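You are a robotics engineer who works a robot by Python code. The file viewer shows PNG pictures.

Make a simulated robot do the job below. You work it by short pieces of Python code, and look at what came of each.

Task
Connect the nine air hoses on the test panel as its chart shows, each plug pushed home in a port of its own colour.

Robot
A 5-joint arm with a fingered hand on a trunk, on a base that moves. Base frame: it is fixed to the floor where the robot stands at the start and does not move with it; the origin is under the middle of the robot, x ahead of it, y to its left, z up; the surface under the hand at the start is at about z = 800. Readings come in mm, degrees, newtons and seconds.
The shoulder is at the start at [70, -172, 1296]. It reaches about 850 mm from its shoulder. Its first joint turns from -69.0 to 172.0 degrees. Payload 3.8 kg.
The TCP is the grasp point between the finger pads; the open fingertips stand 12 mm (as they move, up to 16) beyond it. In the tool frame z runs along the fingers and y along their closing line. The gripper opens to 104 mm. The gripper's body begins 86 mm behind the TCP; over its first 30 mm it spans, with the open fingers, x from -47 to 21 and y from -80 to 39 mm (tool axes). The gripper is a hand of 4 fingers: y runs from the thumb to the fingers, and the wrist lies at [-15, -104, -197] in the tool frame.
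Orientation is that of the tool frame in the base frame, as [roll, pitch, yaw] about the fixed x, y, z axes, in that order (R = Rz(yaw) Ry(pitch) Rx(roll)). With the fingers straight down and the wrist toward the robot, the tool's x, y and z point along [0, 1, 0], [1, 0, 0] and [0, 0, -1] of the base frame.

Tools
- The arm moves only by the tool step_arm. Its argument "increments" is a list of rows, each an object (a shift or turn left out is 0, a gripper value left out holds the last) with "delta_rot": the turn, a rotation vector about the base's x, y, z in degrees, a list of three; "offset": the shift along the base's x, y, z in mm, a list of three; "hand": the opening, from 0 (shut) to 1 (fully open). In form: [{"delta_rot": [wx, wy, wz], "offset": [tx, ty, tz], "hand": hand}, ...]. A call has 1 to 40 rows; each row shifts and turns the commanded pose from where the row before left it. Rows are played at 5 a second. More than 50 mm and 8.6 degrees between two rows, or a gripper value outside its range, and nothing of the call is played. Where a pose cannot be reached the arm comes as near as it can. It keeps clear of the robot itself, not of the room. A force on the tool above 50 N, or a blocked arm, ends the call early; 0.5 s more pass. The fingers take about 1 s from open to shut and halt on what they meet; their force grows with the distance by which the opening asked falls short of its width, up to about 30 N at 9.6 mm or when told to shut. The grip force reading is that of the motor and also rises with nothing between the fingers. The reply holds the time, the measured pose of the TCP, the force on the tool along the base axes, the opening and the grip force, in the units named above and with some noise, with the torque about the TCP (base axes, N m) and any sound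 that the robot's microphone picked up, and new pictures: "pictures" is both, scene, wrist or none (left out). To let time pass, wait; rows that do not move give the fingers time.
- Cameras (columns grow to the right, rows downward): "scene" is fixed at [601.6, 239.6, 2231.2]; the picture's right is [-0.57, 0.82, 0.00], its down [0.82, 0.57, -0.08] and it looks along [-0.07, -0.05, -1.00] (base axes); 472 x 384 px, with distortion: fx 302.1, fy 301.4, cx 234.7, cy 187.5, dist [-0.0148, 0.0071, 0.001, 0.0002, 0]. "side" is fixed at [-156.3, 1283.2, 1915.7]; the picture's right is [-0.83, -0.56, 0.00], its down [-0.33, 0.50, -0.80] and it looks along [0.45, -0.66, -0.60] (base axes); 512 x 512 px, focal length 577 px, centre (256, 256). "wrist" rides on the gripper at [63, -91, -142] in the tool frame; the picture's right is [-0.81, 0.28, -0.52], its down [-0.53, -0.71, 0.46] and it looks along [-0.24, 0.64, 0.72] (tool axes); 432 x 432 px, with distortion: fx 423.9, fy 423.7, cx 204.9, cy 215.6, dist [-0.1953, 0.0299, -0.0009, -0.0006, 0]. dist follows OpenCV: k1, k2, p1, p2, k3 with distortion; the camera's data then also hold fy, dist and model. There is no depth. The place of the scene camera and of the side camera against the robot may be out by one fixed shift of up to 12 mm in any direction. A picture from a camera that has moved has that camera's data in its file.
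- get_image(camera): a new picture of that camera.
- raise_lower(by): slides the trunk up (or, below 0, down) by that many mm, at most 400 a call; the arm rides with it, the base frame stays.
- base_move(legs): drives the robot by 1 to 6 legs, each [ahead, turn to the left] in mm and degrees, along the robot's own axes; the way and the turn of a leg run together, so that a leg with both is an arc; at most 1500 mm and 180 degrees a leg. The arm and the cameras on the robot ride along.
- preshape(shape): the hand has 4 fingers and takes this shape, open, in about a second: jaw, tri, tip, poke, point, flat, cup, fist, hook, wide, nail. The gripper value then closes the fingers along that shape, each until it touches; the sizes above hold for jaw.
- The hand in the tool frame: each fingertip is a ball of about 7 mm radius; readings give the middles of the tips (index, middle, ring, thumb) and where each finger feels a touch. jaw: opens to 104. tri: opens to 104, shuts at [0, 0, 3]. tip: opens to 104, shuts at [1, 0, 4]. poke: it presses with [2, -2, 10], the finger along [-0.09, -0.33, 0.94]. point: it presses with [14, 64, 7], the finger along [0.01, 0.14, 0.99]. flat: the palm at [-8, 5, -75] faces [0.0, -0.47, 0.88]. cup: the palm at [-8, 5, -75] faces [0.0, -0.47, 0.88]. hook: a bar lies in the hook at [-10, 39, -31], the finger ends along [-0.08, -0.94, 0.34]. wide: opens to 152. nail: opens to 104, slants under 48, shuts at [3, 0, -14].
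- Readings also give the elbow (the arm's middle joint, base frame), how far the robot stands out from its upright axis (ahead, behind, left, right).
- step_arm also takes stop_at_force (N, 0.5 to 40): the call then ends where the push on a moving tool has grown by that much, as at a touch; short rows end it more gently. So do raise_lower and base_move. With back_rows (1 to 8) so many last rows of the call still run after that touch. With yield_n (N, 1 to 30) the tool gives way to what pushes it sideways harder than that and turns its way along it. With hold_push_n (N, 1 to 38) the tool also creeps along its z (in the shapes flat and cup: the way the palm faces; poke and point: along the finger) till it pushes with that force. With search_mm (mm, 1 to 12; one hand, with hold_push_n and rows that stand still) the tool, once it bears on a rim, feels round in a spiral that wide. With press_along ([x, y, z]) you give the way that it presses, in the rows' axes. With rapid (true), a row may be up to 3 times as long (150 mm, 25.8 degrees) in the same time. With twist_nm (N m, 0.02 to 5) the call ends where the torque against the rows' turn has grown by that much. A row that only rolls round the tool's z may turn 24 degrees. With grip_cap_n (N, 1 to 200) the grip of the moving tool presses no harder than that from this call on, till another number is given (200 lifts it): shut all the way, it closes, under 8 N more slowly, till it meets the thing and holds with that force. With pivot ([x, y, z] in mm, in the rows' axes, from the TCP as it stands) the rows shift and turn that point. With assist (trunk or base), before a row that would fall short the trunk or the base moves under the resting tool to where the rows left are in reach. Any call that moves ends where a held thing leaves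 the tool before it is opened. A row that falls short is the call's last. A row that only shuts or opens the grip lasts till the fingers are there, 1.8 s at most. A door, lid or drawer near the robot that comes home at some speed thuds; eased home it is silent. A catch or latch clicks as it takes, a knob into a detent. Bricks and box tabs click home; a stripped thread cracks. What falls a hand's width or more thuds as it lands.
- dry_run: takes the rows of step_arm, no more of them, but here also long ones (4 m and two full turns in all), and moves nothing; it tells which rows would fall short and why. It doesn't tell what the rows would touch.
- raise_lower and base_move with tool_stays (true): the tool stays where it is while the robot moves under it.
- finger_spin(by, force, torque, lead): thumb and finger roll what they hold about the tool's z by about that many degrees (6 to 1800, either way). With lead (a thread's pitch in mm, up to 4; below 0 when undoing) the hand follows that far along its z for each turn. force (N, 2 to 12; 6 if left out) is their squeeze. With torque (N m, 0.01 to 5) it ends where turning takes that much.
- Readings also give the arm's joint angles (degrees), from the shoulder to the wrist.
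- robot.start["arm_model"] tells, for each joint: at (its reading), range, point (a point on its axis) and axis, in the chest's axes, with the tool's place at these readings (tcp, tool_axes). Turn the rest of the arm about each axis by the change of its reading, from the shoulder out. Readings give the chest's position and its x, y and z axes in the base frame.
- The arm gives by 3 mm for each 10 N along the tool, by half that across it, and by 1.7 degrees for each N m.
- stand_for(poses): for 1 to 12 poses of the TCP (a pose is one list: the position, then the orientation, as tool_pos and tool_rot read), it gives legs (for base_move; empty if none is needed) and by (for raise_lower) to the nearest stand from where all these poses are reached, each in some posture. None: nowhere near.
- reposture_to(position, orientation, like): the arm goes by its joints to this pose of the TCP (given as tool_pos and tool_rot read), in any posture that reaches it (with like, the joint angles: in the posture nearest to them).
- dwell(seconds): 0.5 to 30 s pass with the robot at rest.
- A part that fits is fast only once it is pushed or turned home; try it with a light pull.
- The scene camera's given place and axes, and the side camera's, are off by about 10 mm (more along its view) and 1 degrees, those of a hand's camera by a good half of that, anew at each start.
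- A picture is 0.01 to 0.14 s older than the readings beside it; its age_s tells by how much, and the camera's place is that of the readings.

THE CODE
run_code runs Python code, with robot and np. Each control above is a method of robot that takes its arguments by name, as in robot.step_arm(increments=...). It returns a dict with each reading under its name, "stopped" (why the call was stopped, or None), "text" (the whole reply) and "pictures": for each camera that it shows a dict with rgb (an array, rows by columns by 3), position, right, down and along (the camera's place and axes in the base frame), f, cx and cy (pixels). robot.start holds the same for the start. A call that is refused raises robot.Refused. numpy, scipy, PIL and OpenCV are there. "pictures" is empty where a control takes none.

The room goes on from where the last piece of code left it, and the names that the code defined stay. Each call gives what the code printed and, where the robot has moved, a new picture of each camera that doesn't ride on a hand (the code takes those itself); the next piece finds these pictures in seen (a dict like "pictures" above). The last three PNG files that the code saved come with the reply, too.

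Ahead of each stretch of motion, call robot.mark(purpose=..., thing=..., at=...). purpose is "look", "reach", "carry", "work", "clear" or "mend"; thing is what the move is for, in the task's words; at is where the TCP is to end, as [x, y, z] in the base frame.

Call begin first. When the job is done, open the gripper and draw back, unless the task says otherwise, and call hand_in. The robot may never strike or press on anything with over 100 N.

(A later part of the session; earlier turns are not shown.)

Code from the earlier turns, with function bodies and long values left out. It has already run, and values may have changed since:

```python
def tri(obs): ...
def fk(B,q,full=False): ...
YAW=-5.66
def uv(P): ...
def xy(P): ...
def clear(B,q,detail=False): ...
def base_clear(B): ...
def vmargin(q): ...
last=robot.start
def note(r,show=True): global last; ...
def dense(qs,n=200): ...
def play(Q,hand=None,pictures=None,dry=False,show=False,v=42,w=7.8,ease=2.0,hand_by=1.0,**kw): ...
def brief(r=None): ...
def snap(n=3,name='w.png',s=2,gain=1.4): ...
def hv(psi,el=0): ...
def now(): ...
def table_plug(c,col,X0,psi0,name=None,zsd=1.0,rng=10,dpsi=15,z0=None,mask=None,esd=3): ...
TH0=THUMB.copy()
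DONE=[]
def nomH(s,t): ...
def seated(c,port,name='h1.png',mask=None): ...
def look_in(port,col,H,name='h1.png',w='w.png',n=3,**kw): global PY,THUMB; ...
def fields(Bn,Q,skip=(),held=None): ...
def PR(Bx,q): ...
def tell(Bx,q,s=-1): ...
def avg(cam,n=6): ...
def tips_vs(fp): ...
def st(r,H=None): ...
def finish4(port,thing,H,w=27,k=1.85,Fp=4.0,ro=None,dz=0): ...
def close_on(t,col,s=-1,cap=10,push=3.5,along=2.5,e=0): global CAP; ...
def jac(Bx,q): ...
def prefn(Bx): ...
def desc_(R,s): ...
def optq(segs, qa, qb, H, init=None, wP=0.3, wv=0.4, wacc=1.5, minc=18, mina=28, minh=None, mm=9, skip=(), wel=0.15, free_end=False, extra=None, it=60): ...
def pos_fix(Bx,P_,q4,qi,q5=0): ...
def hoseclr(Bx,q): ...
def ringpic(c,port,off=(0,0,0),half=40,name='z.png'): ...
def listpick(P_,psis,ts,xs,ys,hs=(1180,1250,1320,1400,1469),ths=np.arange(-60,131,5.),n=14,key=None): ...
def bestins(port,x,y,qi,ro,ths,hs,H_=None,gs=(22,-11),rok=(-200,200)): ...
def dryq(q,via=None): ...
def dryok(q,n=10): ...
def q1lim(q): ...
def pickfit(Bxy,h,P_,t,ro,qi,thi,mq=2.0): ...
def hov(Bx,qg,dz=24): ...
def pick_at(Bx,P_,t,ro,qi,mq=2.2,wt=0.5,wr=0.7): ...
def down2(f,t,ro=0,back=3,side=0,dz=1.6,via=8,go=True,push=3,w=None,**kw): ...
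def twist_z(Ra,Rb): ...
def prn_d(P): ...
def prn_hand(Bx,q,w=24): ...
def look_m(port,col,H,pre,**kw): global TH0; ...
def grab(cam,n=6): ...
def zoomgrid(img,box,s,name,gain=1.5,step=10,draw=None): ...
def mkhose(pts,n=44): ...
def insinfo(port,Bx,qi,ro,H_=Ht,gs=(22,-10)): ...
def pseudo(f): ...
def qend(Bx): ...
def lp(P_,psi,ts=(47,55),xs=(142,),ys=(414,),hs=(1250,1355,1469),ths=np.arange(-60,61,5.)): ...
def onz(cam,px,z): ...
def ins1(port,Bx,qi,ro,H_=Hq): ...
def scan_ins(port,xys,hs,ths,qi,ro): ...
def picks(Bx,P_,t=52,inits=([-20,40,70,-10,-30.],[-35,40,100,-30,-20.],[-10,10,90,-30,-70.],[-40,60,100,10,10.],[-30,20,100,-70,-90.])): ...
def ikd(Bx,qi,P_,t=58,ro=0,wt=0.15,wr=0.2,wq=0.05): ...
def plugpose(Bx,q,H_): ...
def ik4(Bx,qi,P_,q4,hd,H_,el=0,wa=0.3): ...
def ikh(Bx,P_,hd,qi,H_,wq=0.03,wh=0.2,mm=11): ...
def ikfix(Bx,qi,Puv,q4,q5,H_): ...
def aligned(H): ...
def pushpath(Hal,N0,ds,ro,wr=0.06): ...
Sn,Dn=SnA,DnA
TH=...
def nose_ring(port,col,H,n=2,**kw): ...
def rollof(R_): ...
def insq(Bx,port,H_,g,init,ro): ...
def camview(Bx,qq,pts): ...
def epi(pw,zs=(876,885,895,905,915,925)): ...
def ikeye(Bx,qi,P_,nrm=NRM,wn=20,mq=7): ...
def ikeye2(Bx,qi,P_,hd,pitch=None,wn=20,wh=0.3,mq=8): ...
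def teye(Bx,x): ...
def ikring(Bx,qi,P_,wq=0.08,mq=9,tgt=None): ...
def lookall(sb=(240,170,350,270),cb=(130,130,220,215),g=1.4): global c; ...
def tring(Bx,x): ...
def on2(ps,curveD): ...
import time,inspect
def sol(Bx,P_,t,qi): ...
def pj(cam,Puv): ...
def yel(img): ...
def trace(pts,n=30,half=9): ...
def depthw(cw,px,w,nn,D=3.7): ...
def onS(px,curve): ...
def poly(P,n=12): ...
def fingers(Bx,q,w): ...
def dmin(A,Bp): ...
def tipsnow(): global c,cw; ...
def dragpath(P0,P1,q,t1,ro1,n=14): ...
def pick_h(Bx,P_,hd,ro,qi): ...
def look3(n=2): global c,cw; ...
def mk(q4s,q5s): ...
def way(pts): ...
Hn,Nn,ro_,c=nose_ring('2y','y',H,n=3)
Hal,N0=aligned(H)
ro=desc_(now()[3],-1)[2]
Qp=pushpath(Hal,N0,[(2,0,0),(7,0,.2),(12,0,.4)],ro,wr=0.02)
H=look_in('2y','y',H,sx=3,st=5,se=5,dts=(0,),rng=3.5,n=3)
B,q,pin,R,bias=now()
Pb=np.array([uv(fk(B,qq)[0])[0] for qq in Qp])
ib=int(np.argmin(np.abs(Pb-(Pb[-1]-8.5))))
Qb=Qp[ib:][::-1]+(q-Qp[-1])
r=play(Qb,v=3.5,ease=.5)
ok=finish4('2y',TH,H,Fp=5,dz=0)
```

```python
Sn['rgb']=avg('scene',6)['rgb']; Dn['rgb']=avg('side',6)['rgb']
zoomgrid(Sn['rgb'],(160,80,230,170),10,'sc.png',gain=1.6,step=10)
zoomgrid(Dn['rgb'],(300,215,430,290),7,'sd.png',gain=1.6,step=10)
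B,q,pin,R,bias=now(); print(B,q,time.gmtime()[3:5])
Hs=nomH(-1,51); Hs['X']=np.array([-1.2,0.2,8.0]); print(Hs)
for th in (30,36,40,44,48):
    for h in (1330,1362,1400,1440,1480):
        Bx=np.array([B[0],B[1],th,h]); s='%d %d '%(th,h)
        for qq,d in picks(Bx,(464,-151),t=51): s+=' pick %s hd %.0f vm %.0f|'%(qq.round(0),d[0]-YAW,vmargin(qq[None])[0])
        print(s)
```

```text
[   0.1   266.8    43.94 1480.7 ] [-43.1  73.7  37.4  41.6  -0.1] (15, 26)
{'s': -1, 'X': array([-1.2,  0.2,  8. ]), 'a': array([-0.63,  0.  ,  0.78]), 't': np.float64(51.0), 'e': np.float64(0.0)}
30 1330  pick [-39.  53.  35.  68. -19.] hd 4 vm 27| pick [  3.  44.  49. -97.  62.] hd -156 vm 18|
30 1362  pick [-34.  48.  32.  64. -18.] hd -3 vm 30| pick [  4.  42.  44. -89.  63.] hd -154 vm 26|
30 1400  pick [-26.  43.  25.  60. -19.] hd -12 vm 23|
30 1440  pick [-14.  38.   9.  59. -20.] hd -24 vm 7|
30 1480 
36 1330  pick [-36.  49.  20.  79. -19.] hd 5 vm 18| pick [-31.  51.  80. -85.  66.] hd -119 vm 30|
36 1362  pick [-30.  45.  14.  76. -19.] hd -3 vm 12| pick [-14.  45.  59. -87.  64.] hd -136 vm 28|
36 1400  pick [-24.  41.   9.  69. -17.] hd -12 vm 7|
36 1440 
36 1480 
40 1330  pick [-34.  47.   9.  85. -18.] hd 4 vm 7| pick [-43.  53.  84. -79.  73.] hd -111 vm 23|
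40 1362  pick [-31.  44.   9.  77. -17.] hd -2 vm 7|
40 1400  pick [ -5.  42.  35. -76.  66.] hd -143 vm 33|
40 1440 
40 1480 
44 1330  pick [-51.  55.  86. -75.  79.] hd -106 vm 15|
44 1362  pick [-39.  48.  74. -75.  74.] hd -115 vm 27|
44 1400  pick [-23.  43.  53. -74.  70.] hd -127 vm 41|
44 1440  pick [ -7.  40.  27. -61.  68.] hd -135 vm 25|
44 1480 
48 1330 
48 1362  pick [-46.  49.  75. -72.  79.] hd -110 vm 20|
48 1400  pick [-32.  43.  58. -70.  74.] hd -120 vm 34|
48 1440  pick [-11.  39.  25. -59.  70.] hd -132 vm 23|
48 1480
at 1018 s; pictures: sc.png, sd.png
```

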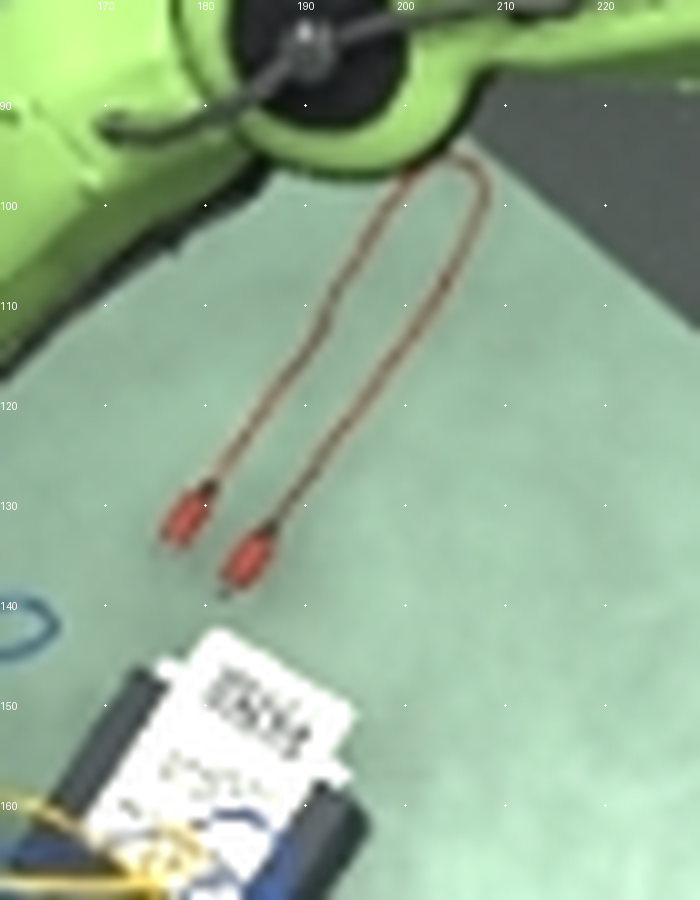

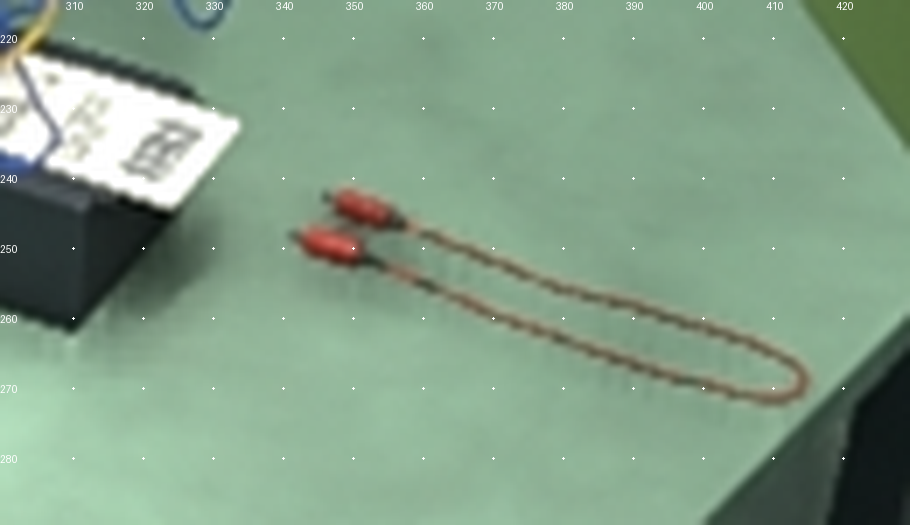

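```python
for nm,ps_,pd_ in (('right',(178,131.3),(351.2,244.2)),('left',(184.2,135.7),(346.8,249.6)),('apex',(206,95.5),(413.5,269.5))):
    X,e=tri([(Sn,np.array(ps_)),(Dn,np.array(pd_))]); print(nm,uv(X).round(1),e,onz(Sn,ps_,807).round(0),onz(Dn,pd_,807).round(0))
for th in (24,30,34,38):
    for h in (1310,1330,1362):
        Bx=np.array([B[0],B[1],th,h]); s='%d %d bc %.0f '%(th,h,base_clear(Bx[None])[0]); qi=np.array([-36,50,30,68,-19.])
        for P_ in ((464,-151),(452,-40),(460,80),(530,170),(620,200)):
            qi=pick_at(Bx,np.array([P_[0],P_[1],811.]),51,0,qi); p,R_=PR(Bx,qi); d=desc_(R_,-1)
            s+='\n    %s hd %.0f t %.0f ro %.0f vm %.0f e %.1f %s'%(qi.round(0),d[0]-YAW,d[1],d[2],vmargin(qi[None])[0],np.linalg.norm(uv(p)[:2]-P_),clear(Bx,qi,True))
        for g in (26,-8):
            o=insq(Bx,'IN',Hs,g,np.array([-40,65,60,20,0.]),0); s+='\n    IN %d %s %s vm %.0f'%(g,o[0].round(0),np.round(o[1:],1),vmargin(o[0][None])[0])
        print(s)
```

```text
right [ 468.7 -153.4  805.6] [array([-0. ,  0.1]), array([ 0.1, -0. ])] [ 468. -153.  807.] [ 468. -151.  807.]
left [ 464.3 -117.6  804.9] [array([ 0. , -0.1]), array([-0.1,  0. ])] [ 465. -117.  807.] [ 463. -116.  807.]
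apex [ 247.9 -172.2  798.8] [array([-0. ,  0.2]), array([ 0.3, -0.1])] [ 249. -170.  807.] [ 244. -161.  807.]
24 1310 bc 227 
    [-42.  59.  49.  61. -17.] hd 5 t 51 ro 0 vm 24 e 0.0 {'table_hand': 17, 'label_hand': 46}
    [-49.  62.  72.  47. -22.] hd 16 t 51 ro 0 vm 17 e 0.0 {'table_hand': 17, 'label_hand': 45}
    [-45.  54.  97.  14. -23.] hd 6 t 51 ro 0 vm 21 e 0.0 {'table_hand': 17}
    [-22.  29. 104. -23. -33.] hd -20 t 51 ro 0 vm 40 e 0.0 {'table_hand': 17}
    [ -4.  23.  90. -29. -38.] hd -27 t 51 ro 0 vm 46 e 0.0 {'table_hand': 17}
    IN 26 [16. 30. 27. 66. 19.] [16.1 72.2  0.3] vm 25
    IN -8 [20. 29. 25. 59. 16.] [21.6 70.5  0.4] vm 23
24 1330 bc 227 
    [-40.  56.  48.  57. -17.] hd 0 t 51 ro -0 vm 26 e 0.0 {'table_hand': 17, 'label_hand': 44}
    [-47.  57.  72.  42. -22.] hd 10 t 51 ro 0 vm 19 e 0.0 {'table_hand': 17, 'label_hand': 43}
    [-42.  47.  96.   9. -25.] hd -1 t 51 ro 0 vm 24 e 0.0 {'table_hand': 17}
    [-21.  27.  99. -20. -35.] hd -20 t 51 ro 0 vm 45 e 0.0 {'table_hand': 17}
    [ -3.  21.  85. -25. -39.] hd -27 t 51 ro -0 vm 44 e 0.0 {'table_hand': 17}
    IN 26 [16. 29. 27. 62. 15.] [19.1 68.6  0.4] vm 25
    IN -8 [20. 28. 26. 55. 11.] [24.4 65.9  0.5] vm 24
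24 1362 bc 227 
    [-35.  51.  46.  51. -17.] hd -8 t 51 ro -0 vm 31 e 0.0 {'table_hand': 17, 'label_hand': 41}
    [-42.  50.  71.  36. -23.] hd 0 t 51 ro 0 vm 24 e 0.0 {'table_hand': 17, 'label_hand': 39}
    [-37.  39.  92.   7. -29.] hd -8 t 51 ro 0 vm 29 e 0.0 {'table_hand': 17}
    [-19.  24.  92. -15. -38.] hd -20 t 51 ro 0 vm 47 e 0.0 {'table_hand': 17}
    [ -1.  20.  77. -18. -41.] hd -26 t 51 ro 0 vm 43 e 0.0 {'table_hand': 17}
    IN 26 [ 15.  23.  73. -56. -98.] [  0.1 -55.2   0. ] vm 46
    IN -8 [  22.   22.   62.  -52. -101.] [  0.1 -55.6   0. ] vm 45
30 1310 bc 212 
    [-42.  56.  37.  72. -19.] hd 9 t 51 ro 0 vm 24 e 0.0 {'table_hand': 17, 'label_hand': 48}
    [-52.  61.  63.  59. -25.] hd 24 t 51 ro 0 vm 14 e 0.0 {'table_hand': 17, 'label_hand': 45}
    [-51.  60.  87.  34. -24.] hd 23 t 51 ro -0 vm 15 e 0.0 {'table_hand': 17, 'printer_hand': 59, 'label_hand': 52}
    [-31.  42. 101. -10. -23.] hd -7 t 51 ro -0 vm 35 e 0.0 {'table_hand': 17}
    [-11.  32.  91. -25. -27.] hd -23 t 51 ro -0 vm 53 e 0.0 {'table_hand': 17}
    IN 26 [ 5. 38. 37. 61. 14.] [10.3 56.3  0.2] vm 35
    IN -8 [11. 37. 33. 56. 13.] [16.  56.5  0.3] vm 31
30 1330 bc 212 
    [-40.  53.  36.  69. -19.] hd 5 t 51 ro -0 vm 26 e 0.0 {'table_hand': 17, 'label_hand': 46}
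    [-49.  57.  63.  55. -25.] hd 18 t 51 ro 0 vm 17 e 0.0 {'table_hand': 17, 'label_hand': 45}
    [-48.  54.  87.  28. -25.] hd 15 t 51 ro 0 vm 18 e 0.0 {'table_hand': 17}
    [-29.  38.  98.  -9. -26.] hd -10 t 51 ro -0 vm 37 e 0.0 {'table_hand': 17}
    [-10.  30.  87. -21. -29.] hd -22 t 51 ro -0 vm 53 e 0.0 {'table_hand': 17}
    IN 26 [ 5. 37. 36. 57. 10.] [13.  53.3  0.2] vm 34
    IN -8 [11. 36. 33. 52.  8.] [18.7 52.5  0.4] vm 31
30 1362 bc 212 
    [-35.  49.  33.  64. -18.] hd -3 t 51 ro -0 vm 31 e 0.0 {'table_hand': 17, 'label_hand': 43}
    [-45.  50.  61.  49. -25.] hd 10 t 51 ro -0 vm 21 e 0.0 {'table_hand': 17, 'label_hand': 43}
    [-43.  46.  85.  22. -27.] hd 6 t 51 ro 0 vm 23 e 0.0 {'table_hand': 17}
    [-26.  32.  91.  -7. -30.] hd -12 t 51 ro 0 vm 40 e 0.0 {'table_hand': 17}
    [ -8.  27.  79. -15. -32.] hd -22 t 51 ro 0 vm 50 e 0.0 {'table_hand': 17}
    IN 26 [ 6. 35. 36. 51.  2.] [17.4 46.8  0.3] vm 34
    IN -8 [ 17.  28.  65. -54. -96.] [  0.1 -59.3   0. ] vm 51
34 1310 bc 203 
    [-41.  53.  27.  79. -20.] hd 11 t 51 ro 0 vm 25 e 0.0 {'table_hand': 17, 'label_hand': 49}
    [-53.  59.  57.  66. -27.] hd 28 t 51 ro 0 vm 13 e 0.0 {'table_hand': 17, 'label_hand': 44}
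    [-53.  62.  81.  44. -27.] hd 31 t 51 ro 0 vm 13 e 0.0 {'table_hand': 17, 'printer_hand': 53, 'label_hand': 42}
    [-38.  51.  96.   6. -19.] hd 6 t 51 ro 0 vm 28 e 0.0 {'table_hand': 17}
    [-17.  39.  91. -19. -20.] hd -17 t 51 ro -0 vm 49 e 0.0 {'table_hand': 17}
    IN 26 [-6. 46. 47. 52. 10.] [ 5.4 41.   0.1] vm 45
    IN -8 [ 3. 43. 40. 51. 10.] [11.6 44.6  0.2] vm 38
34 1330 bc 203 
    [-38.  51.  26.  76. -19.] hd 6 t 51 ro 0 vm 24 e 0.0 {'table_hand': 17, 'label_hand': 47}
    [-50.  55.  57.  62. -27.] hd 23 t 51 ro 0 vm 16 e 0.0 {'table_hand': 17, 'label_hand': 45}
    [-51.  56.  81.  38. -26.] hd 24 t 51 ro -0 vm 15 e 0.0 {'table_hand': 17, 'printer_hand': 58, 'label_hand': 51}
    [-35.  45.  94.   3. -21.] hd 1 t 51 ro 0 vm 31 e 0.0 {'table_hand': 17}
    [-15.  36.  87. -16. -23.] hd -17 t 51 ro 0 vm 51 e 0.0 {'table_hand': 17}
    IN 26 [-4. 44. 45. 50.  7.] [ 8.3 40.   0.2] vm 43
    IN -8 [ 3. 41. 39. 48.  5.] [14.3 41.7  0.3] vm 37
34 1362 bc 203 
    [-33.  47.  22.  72. -19.] hd -2 t 51 ro 0 vm 20 e 0.0 {'table_hand': 17, 'label_hand': 43}
    [-46.  50.  55.  57. -26.] hd 14 t 51 ro 0 vm 20 e 0.0 {'table_hand': 17, 'label_hand': 45}
    [-46.  48.  79.  32. -27.] hd 14 t 51 ro -0 vm 20 e 0.0 {'table_hand': 17}
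    [-31.  38.  89.   2. -26.] hd -4 t 51 ro 0 vm 35 e 0.0 {'table_hand': 17}
    [-12.  32.  79. -11. -27.] hd -18 t 51 ro 0 vm 54 e 0.0 {'table_hand': 17}
    IN 26 [-2. 40. 43. 46. -0.] [12.7 35.9  0.2] vm 41
    IN -8 [ 13.  32.  66. -55. -92.] [  0.1 -62.    0. ] vm 55
38 1310 bc 193 
    [-38.  50.  16.  86. -20.] hd 10 t 51 ro -0 vm 14 e 0.0 {'table_hand': 17, 'label_hand': 48}
    [-54.  57.  51.  72. -29.] hd 32 t 51 ro 0 vm 12 e 0.0 {'table_hand': 17, 'label_hand': 42}
    [-56.  62.  75.  52. -29.] hd 37 t 51 ro -0 vm 10 e 0.0 {'table_hand': 17, 'printer_hand': 49, 'label_hand': 34, 'label_arm': 56}
    [-43.  58.  88.  22. -18.] hd 19 t 51 ro 0 vm 23 e 0.0 {'table_hand': 17, 'printer_hand': 50, 'label_arm': 48}
    [-24.  47.  89.  -8. -13.] hd -8 t 51 ro 0 vm 42 e 0.0 {'table_hand': 17}
    IN 26 [-24.  60.  68.  27.   4.] [ 0.  12.5  0. ] vm 42
    IN -8 [-7. 51. 47. 44.  7.] [ 6.5 30.7  0.1] vm 45
38 1330 bc 193 
    [-35.  48.  14.  83. -19.] hd 5 t 51 ro -0 vm 12 e 0.0 {'table_hand': 17, 'label_hand': 46}
    [-51.  54.  50.  68. -28.] hd 26 t 51 ro -0 vm 15 e 0.0 {'table_hand': 17, 'label_hand': 45}
    [-53.  57.  75.  47. -28.] hd 31 t 51 ro -0 vm 13 e 0.0 {'table_hand': 17, 'printer_hand': 53, 'label_hand': 43}
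    [-40.  52.  88.  17. -20.] hd 13 t 51 ro 0 vm 26 e 0.0 {'table_hand': 17}
    [-22.  43.  85.  -7. -17.] hd -10 t 51 ro -0 vm 44 e 0.0 {'table_hand': 17}
    IN 26 [-15.  52.  54.  42.   4.] [ 2.6 25.   0.1] vm 51
    IN -8 [-5. 48. 45. 43.  3.] [ 9.3 29.9  0.2] vm 43
38 1362 bc 193 
    [-29.  45.   9.  79. -18.] hd -3 t 50 ro -0 vm 7 e 0.0 {'table_hand': 17, 'label_hand': 42}
    [-46.  48.  48.  64. -27.] hd 18 t 51 ro 0 vm 20 e 0.0 {'table_hand': 17, 'label_hand': 45}
    [-48.  49.  74.  40. -28.] hd 21 t 51 ro -0 vm 18 e 0.0 {'table_hand': 17, 'label_hand': 55}
    [-35.  44.  84.  12. -23.] hd 5 t 51 ro 0 vm 31 e 0.0 {'table_hand': 17}
    [-18.  38.  78.  -4. -21.] hd -12 t 51 ro -0 vm 48 e 0.0 {'table_hand': 17}
    IN 26 [-10.  46.  49.  41.  -1.] [ 7.4 24.9  0.2] vm 47
    IN -8 [-3. 44. 42. 38. -4.] [13.7 25.3  0.3] vm 40
at 1018 s; pictures: none, as the robot has not moved
```

```python
for th in (42,46,50,54,58,62):
    for h in (1300,1330,1370,1410,1450):
        Bx=np.array([B[0],B[1],th,h]); s='%d %d '%(th,h)
        for port in ('IN','AIR'):
            qi=np.array([-40,68,60,30,0.]); s+=' | '+port
            for g in (26,-10):
                o=insq(Bx,port,Hs,g,qi,0); qi=o[0]; s+=' %s sk %.0f ro %.0f vm %.0f'%(o[0].round(0).astype(int).tolist(),o[1],o[2],vmargin(o[0][None])[0])
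        qi=pick_at(Bx,np.array([688,222,808.5]),51,0,np.array([-35,55,70,20,-10.])); p,R_=PR(Bx,qi); d=desc_(R_,-1)
        s+=' | twin hd %.0f t %.0f e %.0f'%(d[0]-YAW,d[1],np.linalg.norm(uv(p)[:2]-[688,222]))
        print(s)
```

```text
42 1300  | IN [4, 47, 12, 83, 17] sk 0 ro 50 vm 10 [-11, 55, 42, 52, 11] sk 0 ro 28 vm 40 | AIR [11, 54, 6, 101, 33] sk 13 ro 64 vm 4 [14, 54, 6, 93, 33] sk 6 ro 64 vm 4 | twin hd -16 t 51 e 0
42 1330  | IN [-33, 66, 77, 7, 0] sk 0 ro -7 vm 33 [-14, 54, 50, 38, 3] sk 4 ro 18 vm 48 | AIR [10, 52, 6, 98, 30] sk 9 ro 62 vm 4 [13, 52, 6, 90, 29] sk 3 ro 61 vm 4 | twin hd -17 t 51 e 0
42 1370  | IN [-17, 51, 52, 36, -2] sk 3 ro 15 vm 49 [-8, 48, 44, 34, -6] sk 10 ro 16 vm 42 | AIR [9, 49, 6, 93, 24] sk 4 ro 58 vm 4 [8, 51, 13, 81, 23] sk 0 ro 53 vm 11 | twin hd -17 t 51 e 0
42 1410  | IN [-12, 44, 47, 31, -13] sk 9 ro 10 vm 45 [-5, 42, 44, 21, -24] sk 15 ro 1 vm 42 | AIR [6, 47, 9, 85, 18] sk 0 ro 52 vm 7 [-7, 54, 35, 59, 13] sk 0 ro 34 vm 33 | twin hd -18 t 51 e 0
42 1450  | IN [3, 34, 57, -39, -77] sk 0 ro -59 vm 55 [13, 34, 42, -34, -84] sk 0 ro -60 vm 40 | AIR [-32, 65, 76, 9, -1] sk 0 ro -6 vm 34 [-14, 54, 49, 38, 3] sk 5 ro 18 vm 47 | twin hd -21 t 51 e 0
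46 1300  | IN [3, 49, 6, 87, 16] sk 2 ro 45 vm 4 [-2, 52, 18, 72, 14] sk 0 ro 37 vm 16 | AIR [4, 58, 6, 102, 31] sk 16 ro 56 vm 4 [7, 58, 6, 94, 31] sk 9 ro 55 vm 4 | twin hd -4 t 51 e 0
46 1330  | IN [0, 48, 11, 79, 11] sk 0 ro 40 vm 9 [-12, 54, 34, 54, 7] sk 0 ro 24 vm 32 | AIR [3, 56, 6, 98, 28] sk 13 ro 54 vm 4 [7, 56, 6, 90, 28] sk 6 ro 53 vm 4 | twin hd -9 t 51 e 0
46 1370  | IN [-31, 60, 69, 9, -5] sk 0 ro -9 vm 35 [-16, 52, 46, 33, -4] sk 5 ro 9 vm 44 | AIR [3, 53, 6, 93, 23] sk 8 ro 50 vm 4 [6, 53, 6, 85, 22] sk 2 ro 49 vm 4 | twin hd -12 t 51 e 0
46 1410  | IN [-18, 48, 47, 31, -10] sk 4 ro 5 vm 45 [-9, 46, 42, 26, -17] sk 11 ro 1 vm 40 | AIR [3, 50, 6, 88, 17] sk 3 ro 46 vm 4 [0, 52, 15, 75, 15] sk 0 ro 40 vm 13 | twin hd -14 t 51 e 0
46 1450  | IN [-1, 37, 57, -40, -72] sk 0 ro -60 vm 55 [9, 36, 42, -34, -79] sk 0 ro -62 vm 40 | AIR [-1, 48, 12, 78, 10] sk 0 ro 39 vm 10 [-13, 54, 36, 52, 6] sk 0 ro 21 vm 34 | twin hd -18 t 51 e 0
50 1300  | IN [-4, 52, 6, 87, 15] sk 6 ro 38 vm 4 [0, 53, 6, 79, 14] sk 0 ro 36 vm 4 | AIR [-5, 63, 6, 102, 29] sk 20 ro 46 vm 4 [-1, 63, 6, 94, 30] sk 13 ro 45 vm 4 | twin hd 9 t 51 e 0
50 1330  | IN [-3, 50, 6, 82, 10] sk 3 ro 35 vm 4 [-6, 52, 16, 68, 9] sk 0 ro 28 vm 14 | AIR [-5, 60, 6, 99, 26] sk 17 ro 45 vm 4 [-1, 60, 6, 91, 26] sk 10 ro 43 vm 4 | twin hd 2 t 51 e 0
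50 1370  | IN [-39, 65, 77, -7, -5] sk 0 ro -24 vm 27 [-27, 59, 54, 23, -2] sk 0 ro -4 vm 39 | AIR [-4, 56, 6, 94, 21] sk 12 ro 42 vm 4 [-1, 57, 6, 86, 21] sk 6 ro 41 vm 4 | twin hd -5 t 51 e 0
50 1410  | IN [-28, 54, 58, 15, -9] sk 0 ro -10 vm 38 [-15, 50, 41, 27, -12] sk 6 ro -2 vm 39 | AIR [-4, 53, 6, 88, 16] sk 7 ro 39 vm 4 [0, 53, 6, 80, 15] sk 1 ro 37 vm 4 | twin hd -10 t 51 e 0
50 1450  | IN [-17, 45, 42, 24, -19] sk 5 ro -7 vm 40 [5, 39, 42, -35, -75] sk 0 ro -64 vm 40 | AIR [-3, 49, 6, 82, 10] sk 2 ro 35 vm 4 [-7, 52, 17, 67, 8] sk 0 ro 27 vm 15 | twin hd -16 t 51 e 0
54 1300  | IN [-10, 55, 6, 87, 14] sk 11 ro 31 vm 4 [-7, 56, 6, 79, 13] sk 4 ro 29 vm 4 | AIR [-15, 67, 6, 102, 28] sk 25 ro 36 vm 4 [-12, 67, 6, 94, 28] sk 18 ro 34 vm 4 | twin hd 19 t 51 e 0
54 1330  | IN [-9, 52, 6, 82, 10] sk 7 ro 28 vm 4 [-5, 53, 6, 74, 9] sk 1 ro 25 vm 4 | AIR [-14, 64, 6, 99, 25] sk 22 ro 36 vm 4 [-10, 64, 6, 91, 25] sk 15 ro 34 vm 4 | twin hd 11 t 51 e 0
54 1370  | IN [-7, 49, 6, 75, 4] sk 2 ro 23 vm 4 [-12, 52, 18, 59, 2] sk 0 ro 15 vm 16 | AIR [-12, 60, 6, 94, 20] sk 17 ro 34 vm 4 [-9, 60, 6, 86, 20] sk 10 ro 32 vm 4 | twin hd 2 t 51 e 0
54 1410  | IN [-35, 58, 67, -3, -11] sk 0 ro -25 vm 31 [-21, 53, 41, 28, -8] sk 2 ro -6 vm 39 | AIR [-11, 56, 6, 88, 15] sk 12 ro 31 vm 4 [-7, 56, 6, 80, 14] sk 5 ro 29 vm 4 | twin hd -5 t 51 e 0
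54 1450  | IN [-22, 48, 41, 26, -14] sk 1 ro -8 vm 39 [-13, 46, 36, 16, -26] sk 8 ro -18 vm 34 | AIR [-9, 52, 6, 82, 10] sk 7 ro 28 vm 4 [-5, 53, 6, 73, 8] sk 0 ro 25 vm 4 | twin hd -15 t 50 e 0
58 1300  | IN [-18, 58, 6, 87, 14] sk 15 ro 24 vm 4 [-14, 58, 6, 79, 13] sk 9 ro 21 vm 4 | AIR [-27, 71, 6, 102, 27] sk 31 ro 26 vm 4 [-23, 71, 6, 94, 28] sk 23 ro 23 vm 4 | twin hd 25 t 51 e 0
58 1330  | IN [-16, 55, 6, 82, 10] sk 11 ro 21 vm 4 [-12, 55, 6, 74, 9] sk 5 ro 18 vm 4 | AIR [-24, 67, 6, 99, 24] sk 27 ro 26 vm 4 [-21, 68, 6, 91, 24] sk 20 ro 24 vm 4 | twin hd 18 t 51 e 0
58 1370  | IN [-13, 51, 6, 74, 4] sk 6 ro 17 vm 4 [-10, 52, 7, 65, 2] sk 0 ro 13 vm 5 | AIR [-21, 63, 6, 94, 20] sk 22 ro 26 vm 4 [-18, 63, 6, 86, 20] sk 15 ro 23 vm 4 | twin hd 8 t 51 e 0
58 1410  | IN [-40, 59, 70, -12, -10] sk 0 ro -34 vm 26 [-32, 57, 52, 11, -7] sk 0 ro -21 vm 34 | AIR [-18, 58, 6, 88, 15] sk 16 ro 24 vm 4 [-15, 59, 6, 80, 14] sk 10 ro 21 vm 4 | twin hd -0 t 51 e 0
58 1450  | IN [-30, 51, 54, 4, -16] sk 0 ro -26 vm 36 [-17, 48, 34, 20, -20] sk 5 ro -18 vm 32 | AIR [-16, 54, 6, 81, 10] sk 11 ro 21 vm 4 [-12, 55, 6, 73, 8] sk 5 ro 18 vm 4 | twin hd -13 t 48 e 0
62 1300  | IN [-25, 60, 6, 86, 15] sk 20 ro 17 vm 4 [-22, 60, 6, 78, 14] sk 13 ro 13 vm 4 | AIR [-39, 74, 6, 101, 28] sk 37 ro 15 vm 4 [-36, 75, 6, 94, 29] sk 29 ro 11 vm 4 | twin hd 29 t 51 e 0
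62 1330  | IN [-23, 56, 6, 81, 11] sk 16 ro 15 vm 4 [-19, 57, 6, 73, 10] sk 9 ro 12 vm 4 | AIR [-34, 70, 6, 98, 25] sk 32 ro 17 vm 4 [-32, 70, 6, 90, 25] sk 25 ro 14 vm 4 | twin hd 22 t 51 e 0
62 1370  | IN [-19, 53, 6, 74, 5] sk 10 ro 11 vm 4 [-16, 53, 6, 65, 3] sk 4 ro 8 vm 4 | AIR [-30, 65, 6, 93, 20] sk 26 ro 18 vm 4 [-27, 65, 6, 85, 20] sk 20 ro 15 vm 4 | twin hd 13 t 51 e 0
62 1410  | IN [-45, 60, 70, -17, -8] sk 0 ro -41 vm 21 [-38, 59, 56, 0, -7] sk 0 ro -31 vm 28 | AIR [-26, 60, 6, 87, 15] sk 21 ro 17 vm 4 [-23, 61, 6, 79, 15] sk 14 ro 14 vm 4 | twin hd 2 t 51 e 0
62 1450  | IN [-35, 52, 57, -7, -17] sk 0 ro -35 vm 31 [-22, 49, 32, 22, -15] sk 2 ro -20 vm 30 | AIR [-23, 56, 6, 81, 10] sk 15 ro 15 vm 4 [-19, 57, 6, 72, 9] sk 9 ro 11 vm 4 | twin hd -13 t 46 e 0
at 1018 s; pictures: none, as the robot has not moved
```

```python
B,q,pin,R,bias=now()
Bp=np.array([B[0],B[1],33.,1365.])
XR=np.array([468.4,-152.5,807.]); 
qp=pick_at(Bp,np.r_[XR[:2]-4*hv(2)[:2],808.5],51,0,np.array([-34,48,26,70,-19.])); print('pick',tell(Bp,qp))
qh=pick_at(Bp,np.r_[XR[:2]-7*hv(2)[:2],836],51,0,qp); print('hover',tell(Bp,qh))
p0=uv(pin); zt=uv(R[:,2])
qa=pick_at(B,p0-zt*25+[0,0,3],50,-14,q); qb=pick_at(B,p0-zt*55+[0,0,0],50,-6,np.array([-36,70,24,68,-2.]))
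print(tell(B,qa)); print(tell(B,qb),vmargin(qb[None]))
Qr=dense([q,qa,qb],80); print([round(float(np.min(v))) for v in fields(np.tile(B,(len(Qr),1)),Qr)[:3]],vmargin(Qr).min())
for th in (44,40,36,33):
    Bx=B.copy(); Bx[2]=th; print('turn',tell(Bx,qb),hoseclr(Bx,qb))
Bx=B.copy(); Bx[2]=33
for s_ in np.linspace(0,1,6): qq=qb+(qh-qb)*s_; print('arm',tell(Bx,qq),hoseclr(Bx,qq),'vm %.0f'%vmargin(qq[None])[0])
for h in (1450,1420,1390,1365): Bx[3]=h; print('down',tell(Bx,qh),hoseclr(Bx,qh))
```

```text
pick [ 464. -153.  808.] q [-32.  46.  23.  69. -19.] hd/t/roll [-9. 51. -0.] {'table_hand': 15, 'label_hand': 44} [0, 97, 85]
hover [ 461. -153.  836.] q [-37.  50.  27.  73. -19.] hd/t/roll [-2.1 51.  -0. ] {'table_hand': 42, 'label_hand': 48} [28, 125, 85]
[ 706.  -83. 1086.] q [-39.  72.  28.  60.  -3.] hd/t/roll [  4.3  50.  -14. ] {'cyl2_hand': 58, 'cap2_hand': 55} [26, 163, 18]
[ 682.  -77. 1101.] q [-37.  70.  21.  73.  -1.] hd/t/roll [ 7.6 50.  -6. ] {} [50, 176, 31] [19.21]
[9, 151, 7] 19.213042225609158
turn [ 683.  -76. 1101.] q [-37.  70.  21.  73.  -1.] hd/t/roll [ 7.7 50.  -6. ] {} [50, 176, 31] {}
turn [ 657. -125. 1101.] q [-37.  70.  21.  73.  -1.] hd/t/roll [ 3.7 50.  -6. ] {} [81, 205, 48] {}
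turn [ 628. -171. 1101.] q [-37.  70.  21.  73.  -1.] hd/t/roll [-0.3 50.  -6. ] {} [106, 172, 68] {}
turn [ 605. -205. 1101.] q [-37.  70.  21.  73.  -1.] hd/t/roll [-3.3 50.  -6. ] {} [130, 145, 82] {}
arm [ 605. -205. 1101.] q [-37.  70.  21.  73.  -1.] hd/t/roll [-3.3 50.  -6. ] {} [130, 145, 82] {} vm 19
arm [ 577. -200. 1068.] q [-37.  66.  22.  73.  -5.] hd/t/roll [-2.9 49.9 -4.9] {} [156, 146, 81] {} vm 20
arm [ 549. -192. 1036.] q [-37.  62.  24.  73.  -8.] hd/t/roll [-2.5 50.  -3.7] {} [172, 151, 85] {} vm 22
arm [ 520. -181. 1006.] q [-37.  58.  25.  73. -12.] hd/t/roll [-2.3 50.2 -2.5] {} [139, 157, 71] {} vm 23
arm [ 491. -168.  978.] q [-37.  54.  26.  73. -16.] hd/t/roll [-2.1 50.6 -1.2] {} [109, 167, 68] {} vm 24
arm [ 461. -153.  952.] q [-37.  50.  27.  73. -19.] hd/t/roll [-2.1 51.  -0. ] {} [84, 179, 78] {} vm 25
down [ 461. -153.  921.] q [-37.  50.  27.  73. -19.] hd/t/roll [-2.1 51.  -0. ] {} [61, 179, 69] {}
down [ 461. -153.  891.] q [-37.  50.  27.  73. -19.] hd/t/roll [-2.1 51.  -0. ] {} [47, 179, 68] {}
down [ 461. -153.  861.] q [-37.  50.  27.  73. -19.] hd/t/roll [-2.1 51.  -0. ] {'label_hand': 55} [45, 150, 75] {}
down [ 461. -153.  836.] q [-37.  50.  27.  73. -19.] hd/t/roll [-2.1 51.  -0. ] {'table_hand': 42, 'label_hand': 48} [28, 125, 85] {}
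at 1018 s; pictures: none, as the robot has not moved
```

```python
robot.mark(purpose='clear',thing=TH,at=[round(float(x)) for x in PR(B,qb)[0]])
r=play(Qr,v=26,grip_cap_n=200); brief()
c=snap(3,gain=1.5,name='w.png'); cRet=c
for k in ('2y','2b'):
    try: seated(c,k,name='h1.png')
    except Exception as e: print(k,'fit failed')
TH='red hose plug (AIR - IN)'
robot.mark(purpose='reach',thing=TH,at=[round(float(x)) for x in xy(XR)])
r=note(robot.base_move(legs=[[0,round(33-float(now()[0][2]),2)]]),False); print(r['stopped'])
B,q,pin,R,bias=now(); print(B)
Bp=np.array([B[0],B[1],B[2],1365.])
qh=pick_at(Bp,np.r_[XR[:2]-7*hv(2)[:2],836],51,0,qh)
r=play(dense([q,qh],100),v=42,hand=24/104); brief()
r=note(robot.raise_lower(by=round(1365-float(now()[0][3]),1)),False); print(r['stopped'])
B,q,pin,R,bias=now(); print(B,tell(B,q))
c=snap(4,gain=1.5,name='w2.png')
f=table_plug(c,'r',xy(XR),8+YAW,'h2.png',mask=TH0+[-6,22],esd=3,rng=10,dpsi=15)
```

```text
t 1019.6 tcp uv [ 679.3  -77.2 1101.3] B [  -0.6  268.9   43.9 1481.3] q [-36.9  70.   21.5  73.   -1.4] F uv [-0.   0.5  0.7] w 27.5 gf 0.0 bias [ 2.  -1.3  0.7] [0.1 0.  0.2] stopped None
2y depth, dv, dz, angles (array([ 8.5,  0.6,  0.6,  0.8, -1.1]), array([0.7, 0.4, 0.3, 0.8, 0.9]), 80, 83)
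2b depth, dv, dz, angles (array([ 8. ,  1.1,  0.7, -1.7, -1.2]), array([0.5, 0.3, 0.4, 0.5, 0.8]), 89, 89)
None
[   0.4   267.7    33.06 1482.3 ]
t 1022.6 tcp uv [ 458.6 -152.9  954.5] B [  -2.   268.3   33.1 1481.8] q [-36.7  49.6  26.3  73.5 -19.3] F uv [ 0.  -0.3 -0.1] w 22.2 gf 0.0 bias [ 1.7 -1.2  0.1] [-0.1  0.1  0.2] stopped None
None
[  -0.1   267.8    33.09 1366.6 ] [ 462. -152.  837.] q [-37.  50.  27.  73. -19.] hd/t/roll [-2.2 51.1 -0.1] {'table_hand': 44, 'label_hand': 48} [29, 126, 84]
on bench [ 467.16 -150.96  807.06] [1.96 0.48] sd [1.58 0.83 0.78 0.36 0.37] 113 115 0.28
at 1024 s; pictures: scene, side, h1.png, w2.png, h2.png
```

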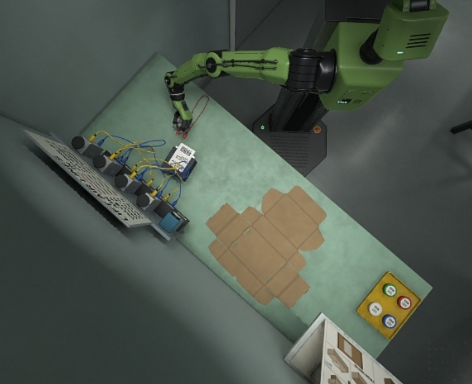

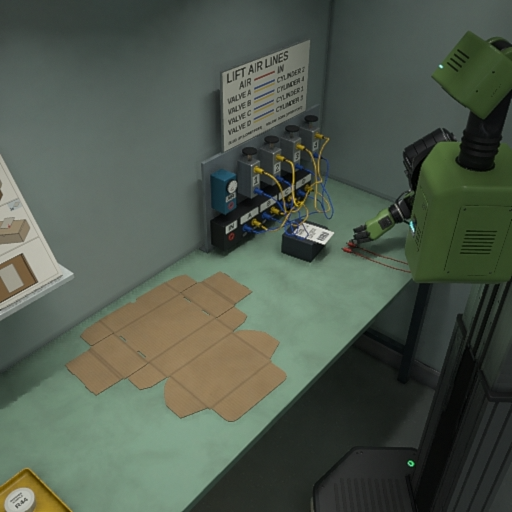

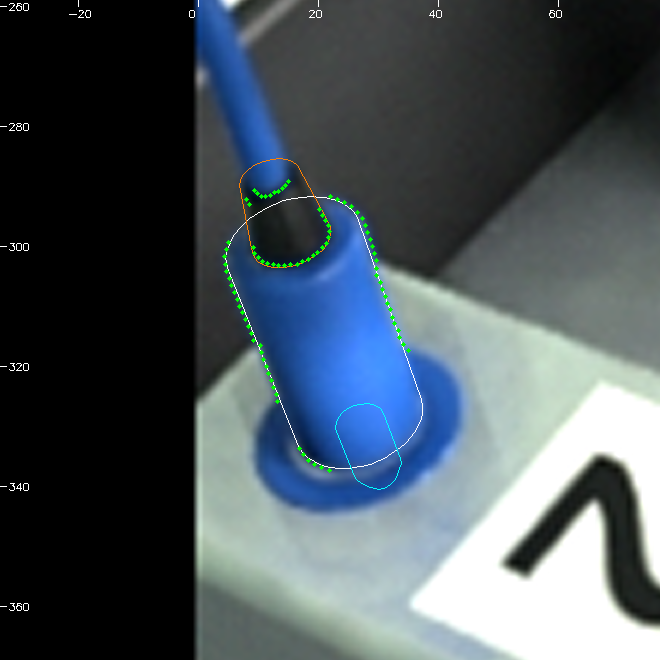

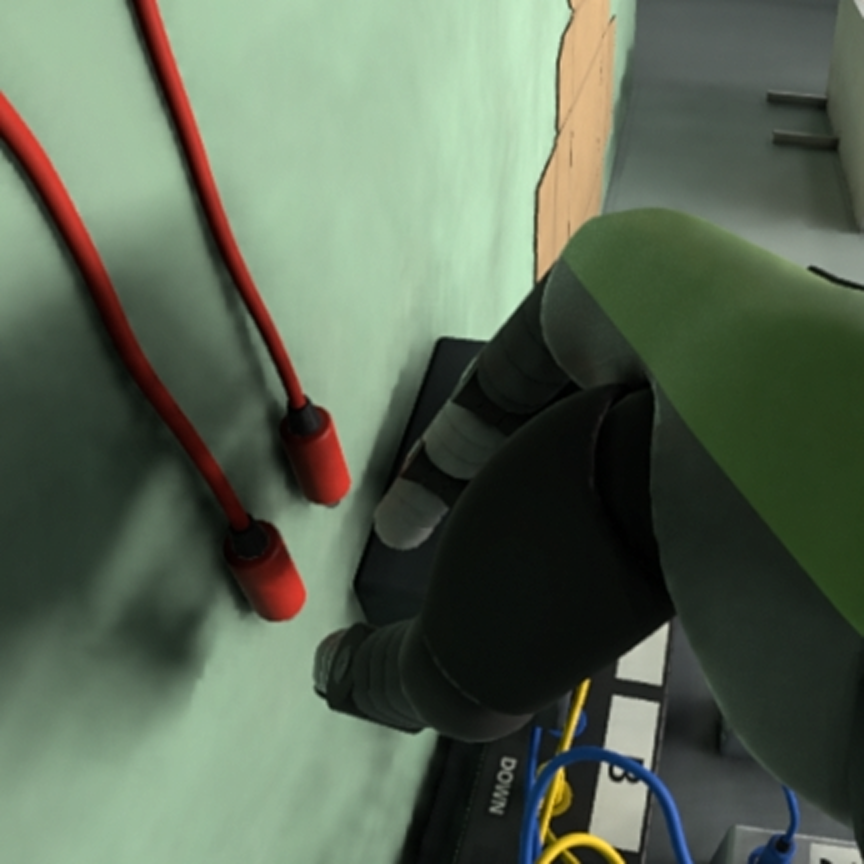

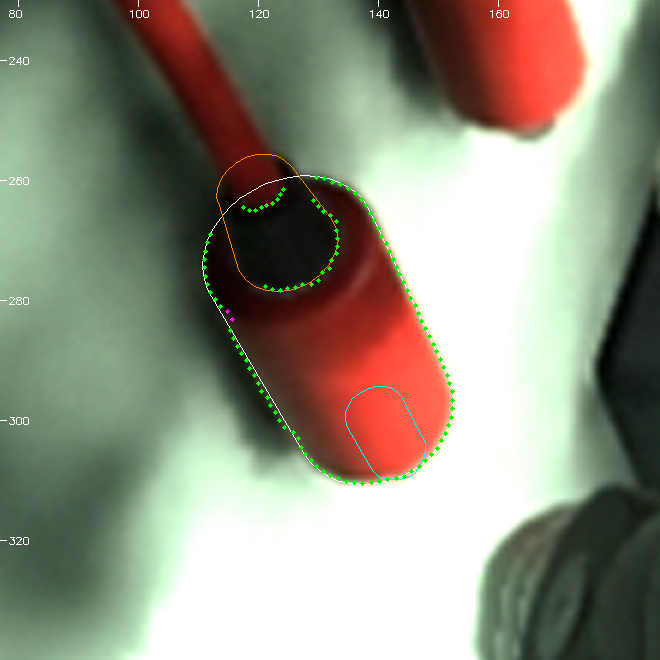

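```python
B,q,pin,R,bias=now()
Xg=np.r_[f['X'][:2],808.6]-hv(f['x'][3])*3.5-bias
qg=pick_at(B,uv(Xg),52,0,q); d=desc_(PR(B,qg)[1],-1)
qv=pick_at(B,uv(Xg+[0,0,9]+(pin-Xg)*[0.1,0.1,0]),d[1],d[2],qg); print(tell(B,qv)); print(tell(B,qg))
r=play(dense([q,qv,qg],80),v=14,hand=21/104,hand_by=0.5); st(r)
tips_vs(f)
c=snap(3,gain=1.6,name='w.png')
```

```text
[ 464. -151.  818.] q [-33.  47.  23.  72. -20.] hd/t/roll [-6.9 52.   0. ] {'table_hand': 24, 'label_hand': 43} [10, 104, 85]
[ 464. -151.  809.] q [-31.  46.  21.  71. -20.] hd/t/roll [-9.1 52.   0. ] {'table_hand': 15, 'label_hand': 43} [1, 95, 85]
t 1025.7 F [0.1, 0.6, 2.0] w 19.2 gf 0.0 tips [0.0, 17.1, 3.9] [-0.5, -19.4, 2.9] touch [None, None, None, [3.8, -21.8, 13.2]] z 808.4 None
index/thumb along [-0.3 -7.8] across [ 17.6 -18.1] z [808.6 809.5]
at 1026 s; pictures: scene, side, w.png
```

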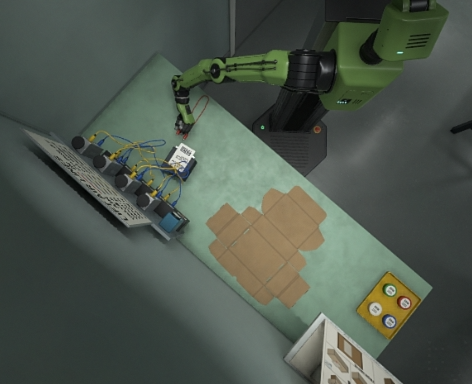

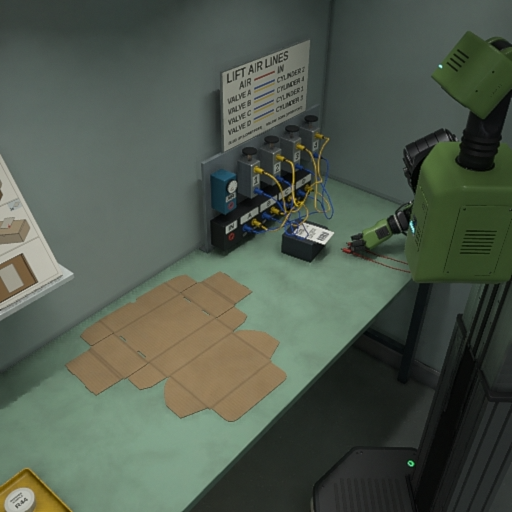

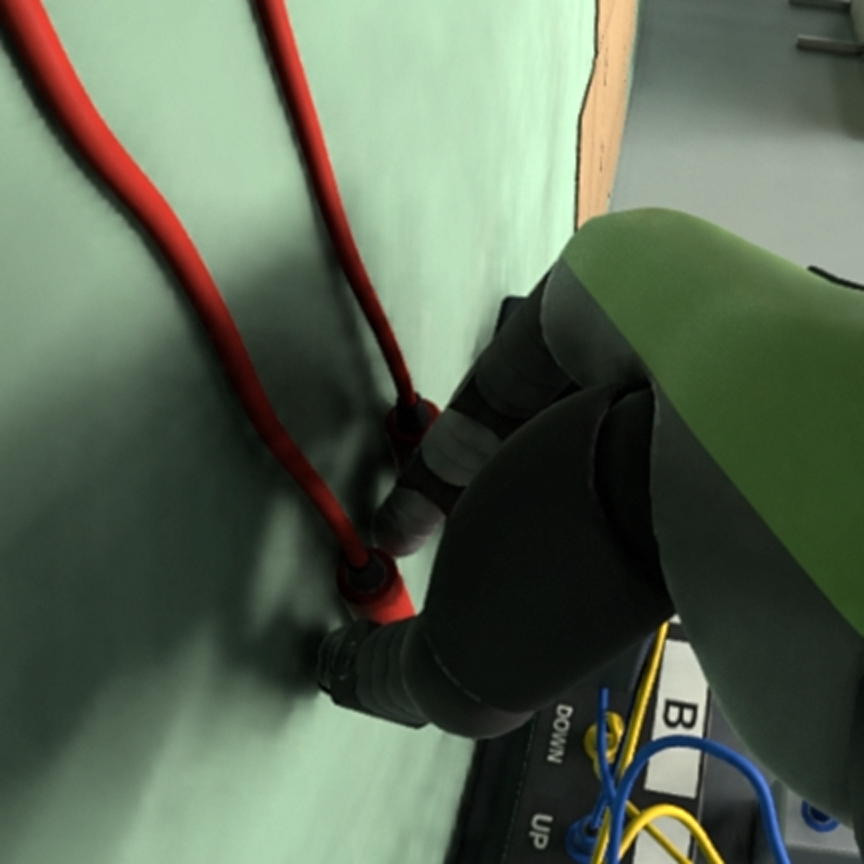

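```python
H=close_on(52,'r',along=4,e=3,push=5,cap=10); print(last['text'][-600:])
```

```text
t 1027.7 F [0.2, 0.0, 5.7] w 9.1 gf 10.1 tips [0.9, 11.3, 4.4] [0.1, -12.2, 3.4] touch [[2.4, 9.8, 8.5], None, None, [0.8, -7.3, 2.8]] z 807.9 [1.9 0.3]
in hand [-0.76  0.76  6.57 52.88  6.16] sd [0.47 0.55 0.99 0.6  1.08] 46 53 0.28
rings {}
plug centre from the tips middle: along 3.0, outward 0.6; tips apart 23.5 w 9.1 gf 10.1 [[2.4, 9.8, 8.5], None, None, [0.8, -7.3, 2.8]]
   e from the tips -0.8
 -0.03, -0.03]
gripper_width: 9.1
grasp_force: 10.1
shape: tip
fingertips: [[0.9, 11.3, 4.4], [-7.2, -3.4, -57.0], [-25.6, -6.2, -65.4], [0.1, -12.2, 3.4]]
touch: [[2.4, 9.8, 8.5], -, -, [0.8, -7.3, 2.8]]
joint angles: [-30.6, 45.6, 0.0, 21.2, 0.0, 70.4, -19.9]
elbow: [204.5, -92.5, 1147.9]
joints allow a turn about the tool's z of: [0.0, 0.0]
trunk travel left (down, up): [-818.0, 122.0]
robot x, y, heading: [-0.9, 264.8, 33.3]
stands out: [272.0, 272.0, 309.0, 661.0]
chest position: [-2.2, 266.9, 1366.9]
chest axes: [[0.8378, 0.546, 0.0002], [-0.546, 0.8378, -0.0006], [-0.0005, 0.0004, 1.0]]
at 1028 s; pictures: scene, side, w.png, h1.png
```

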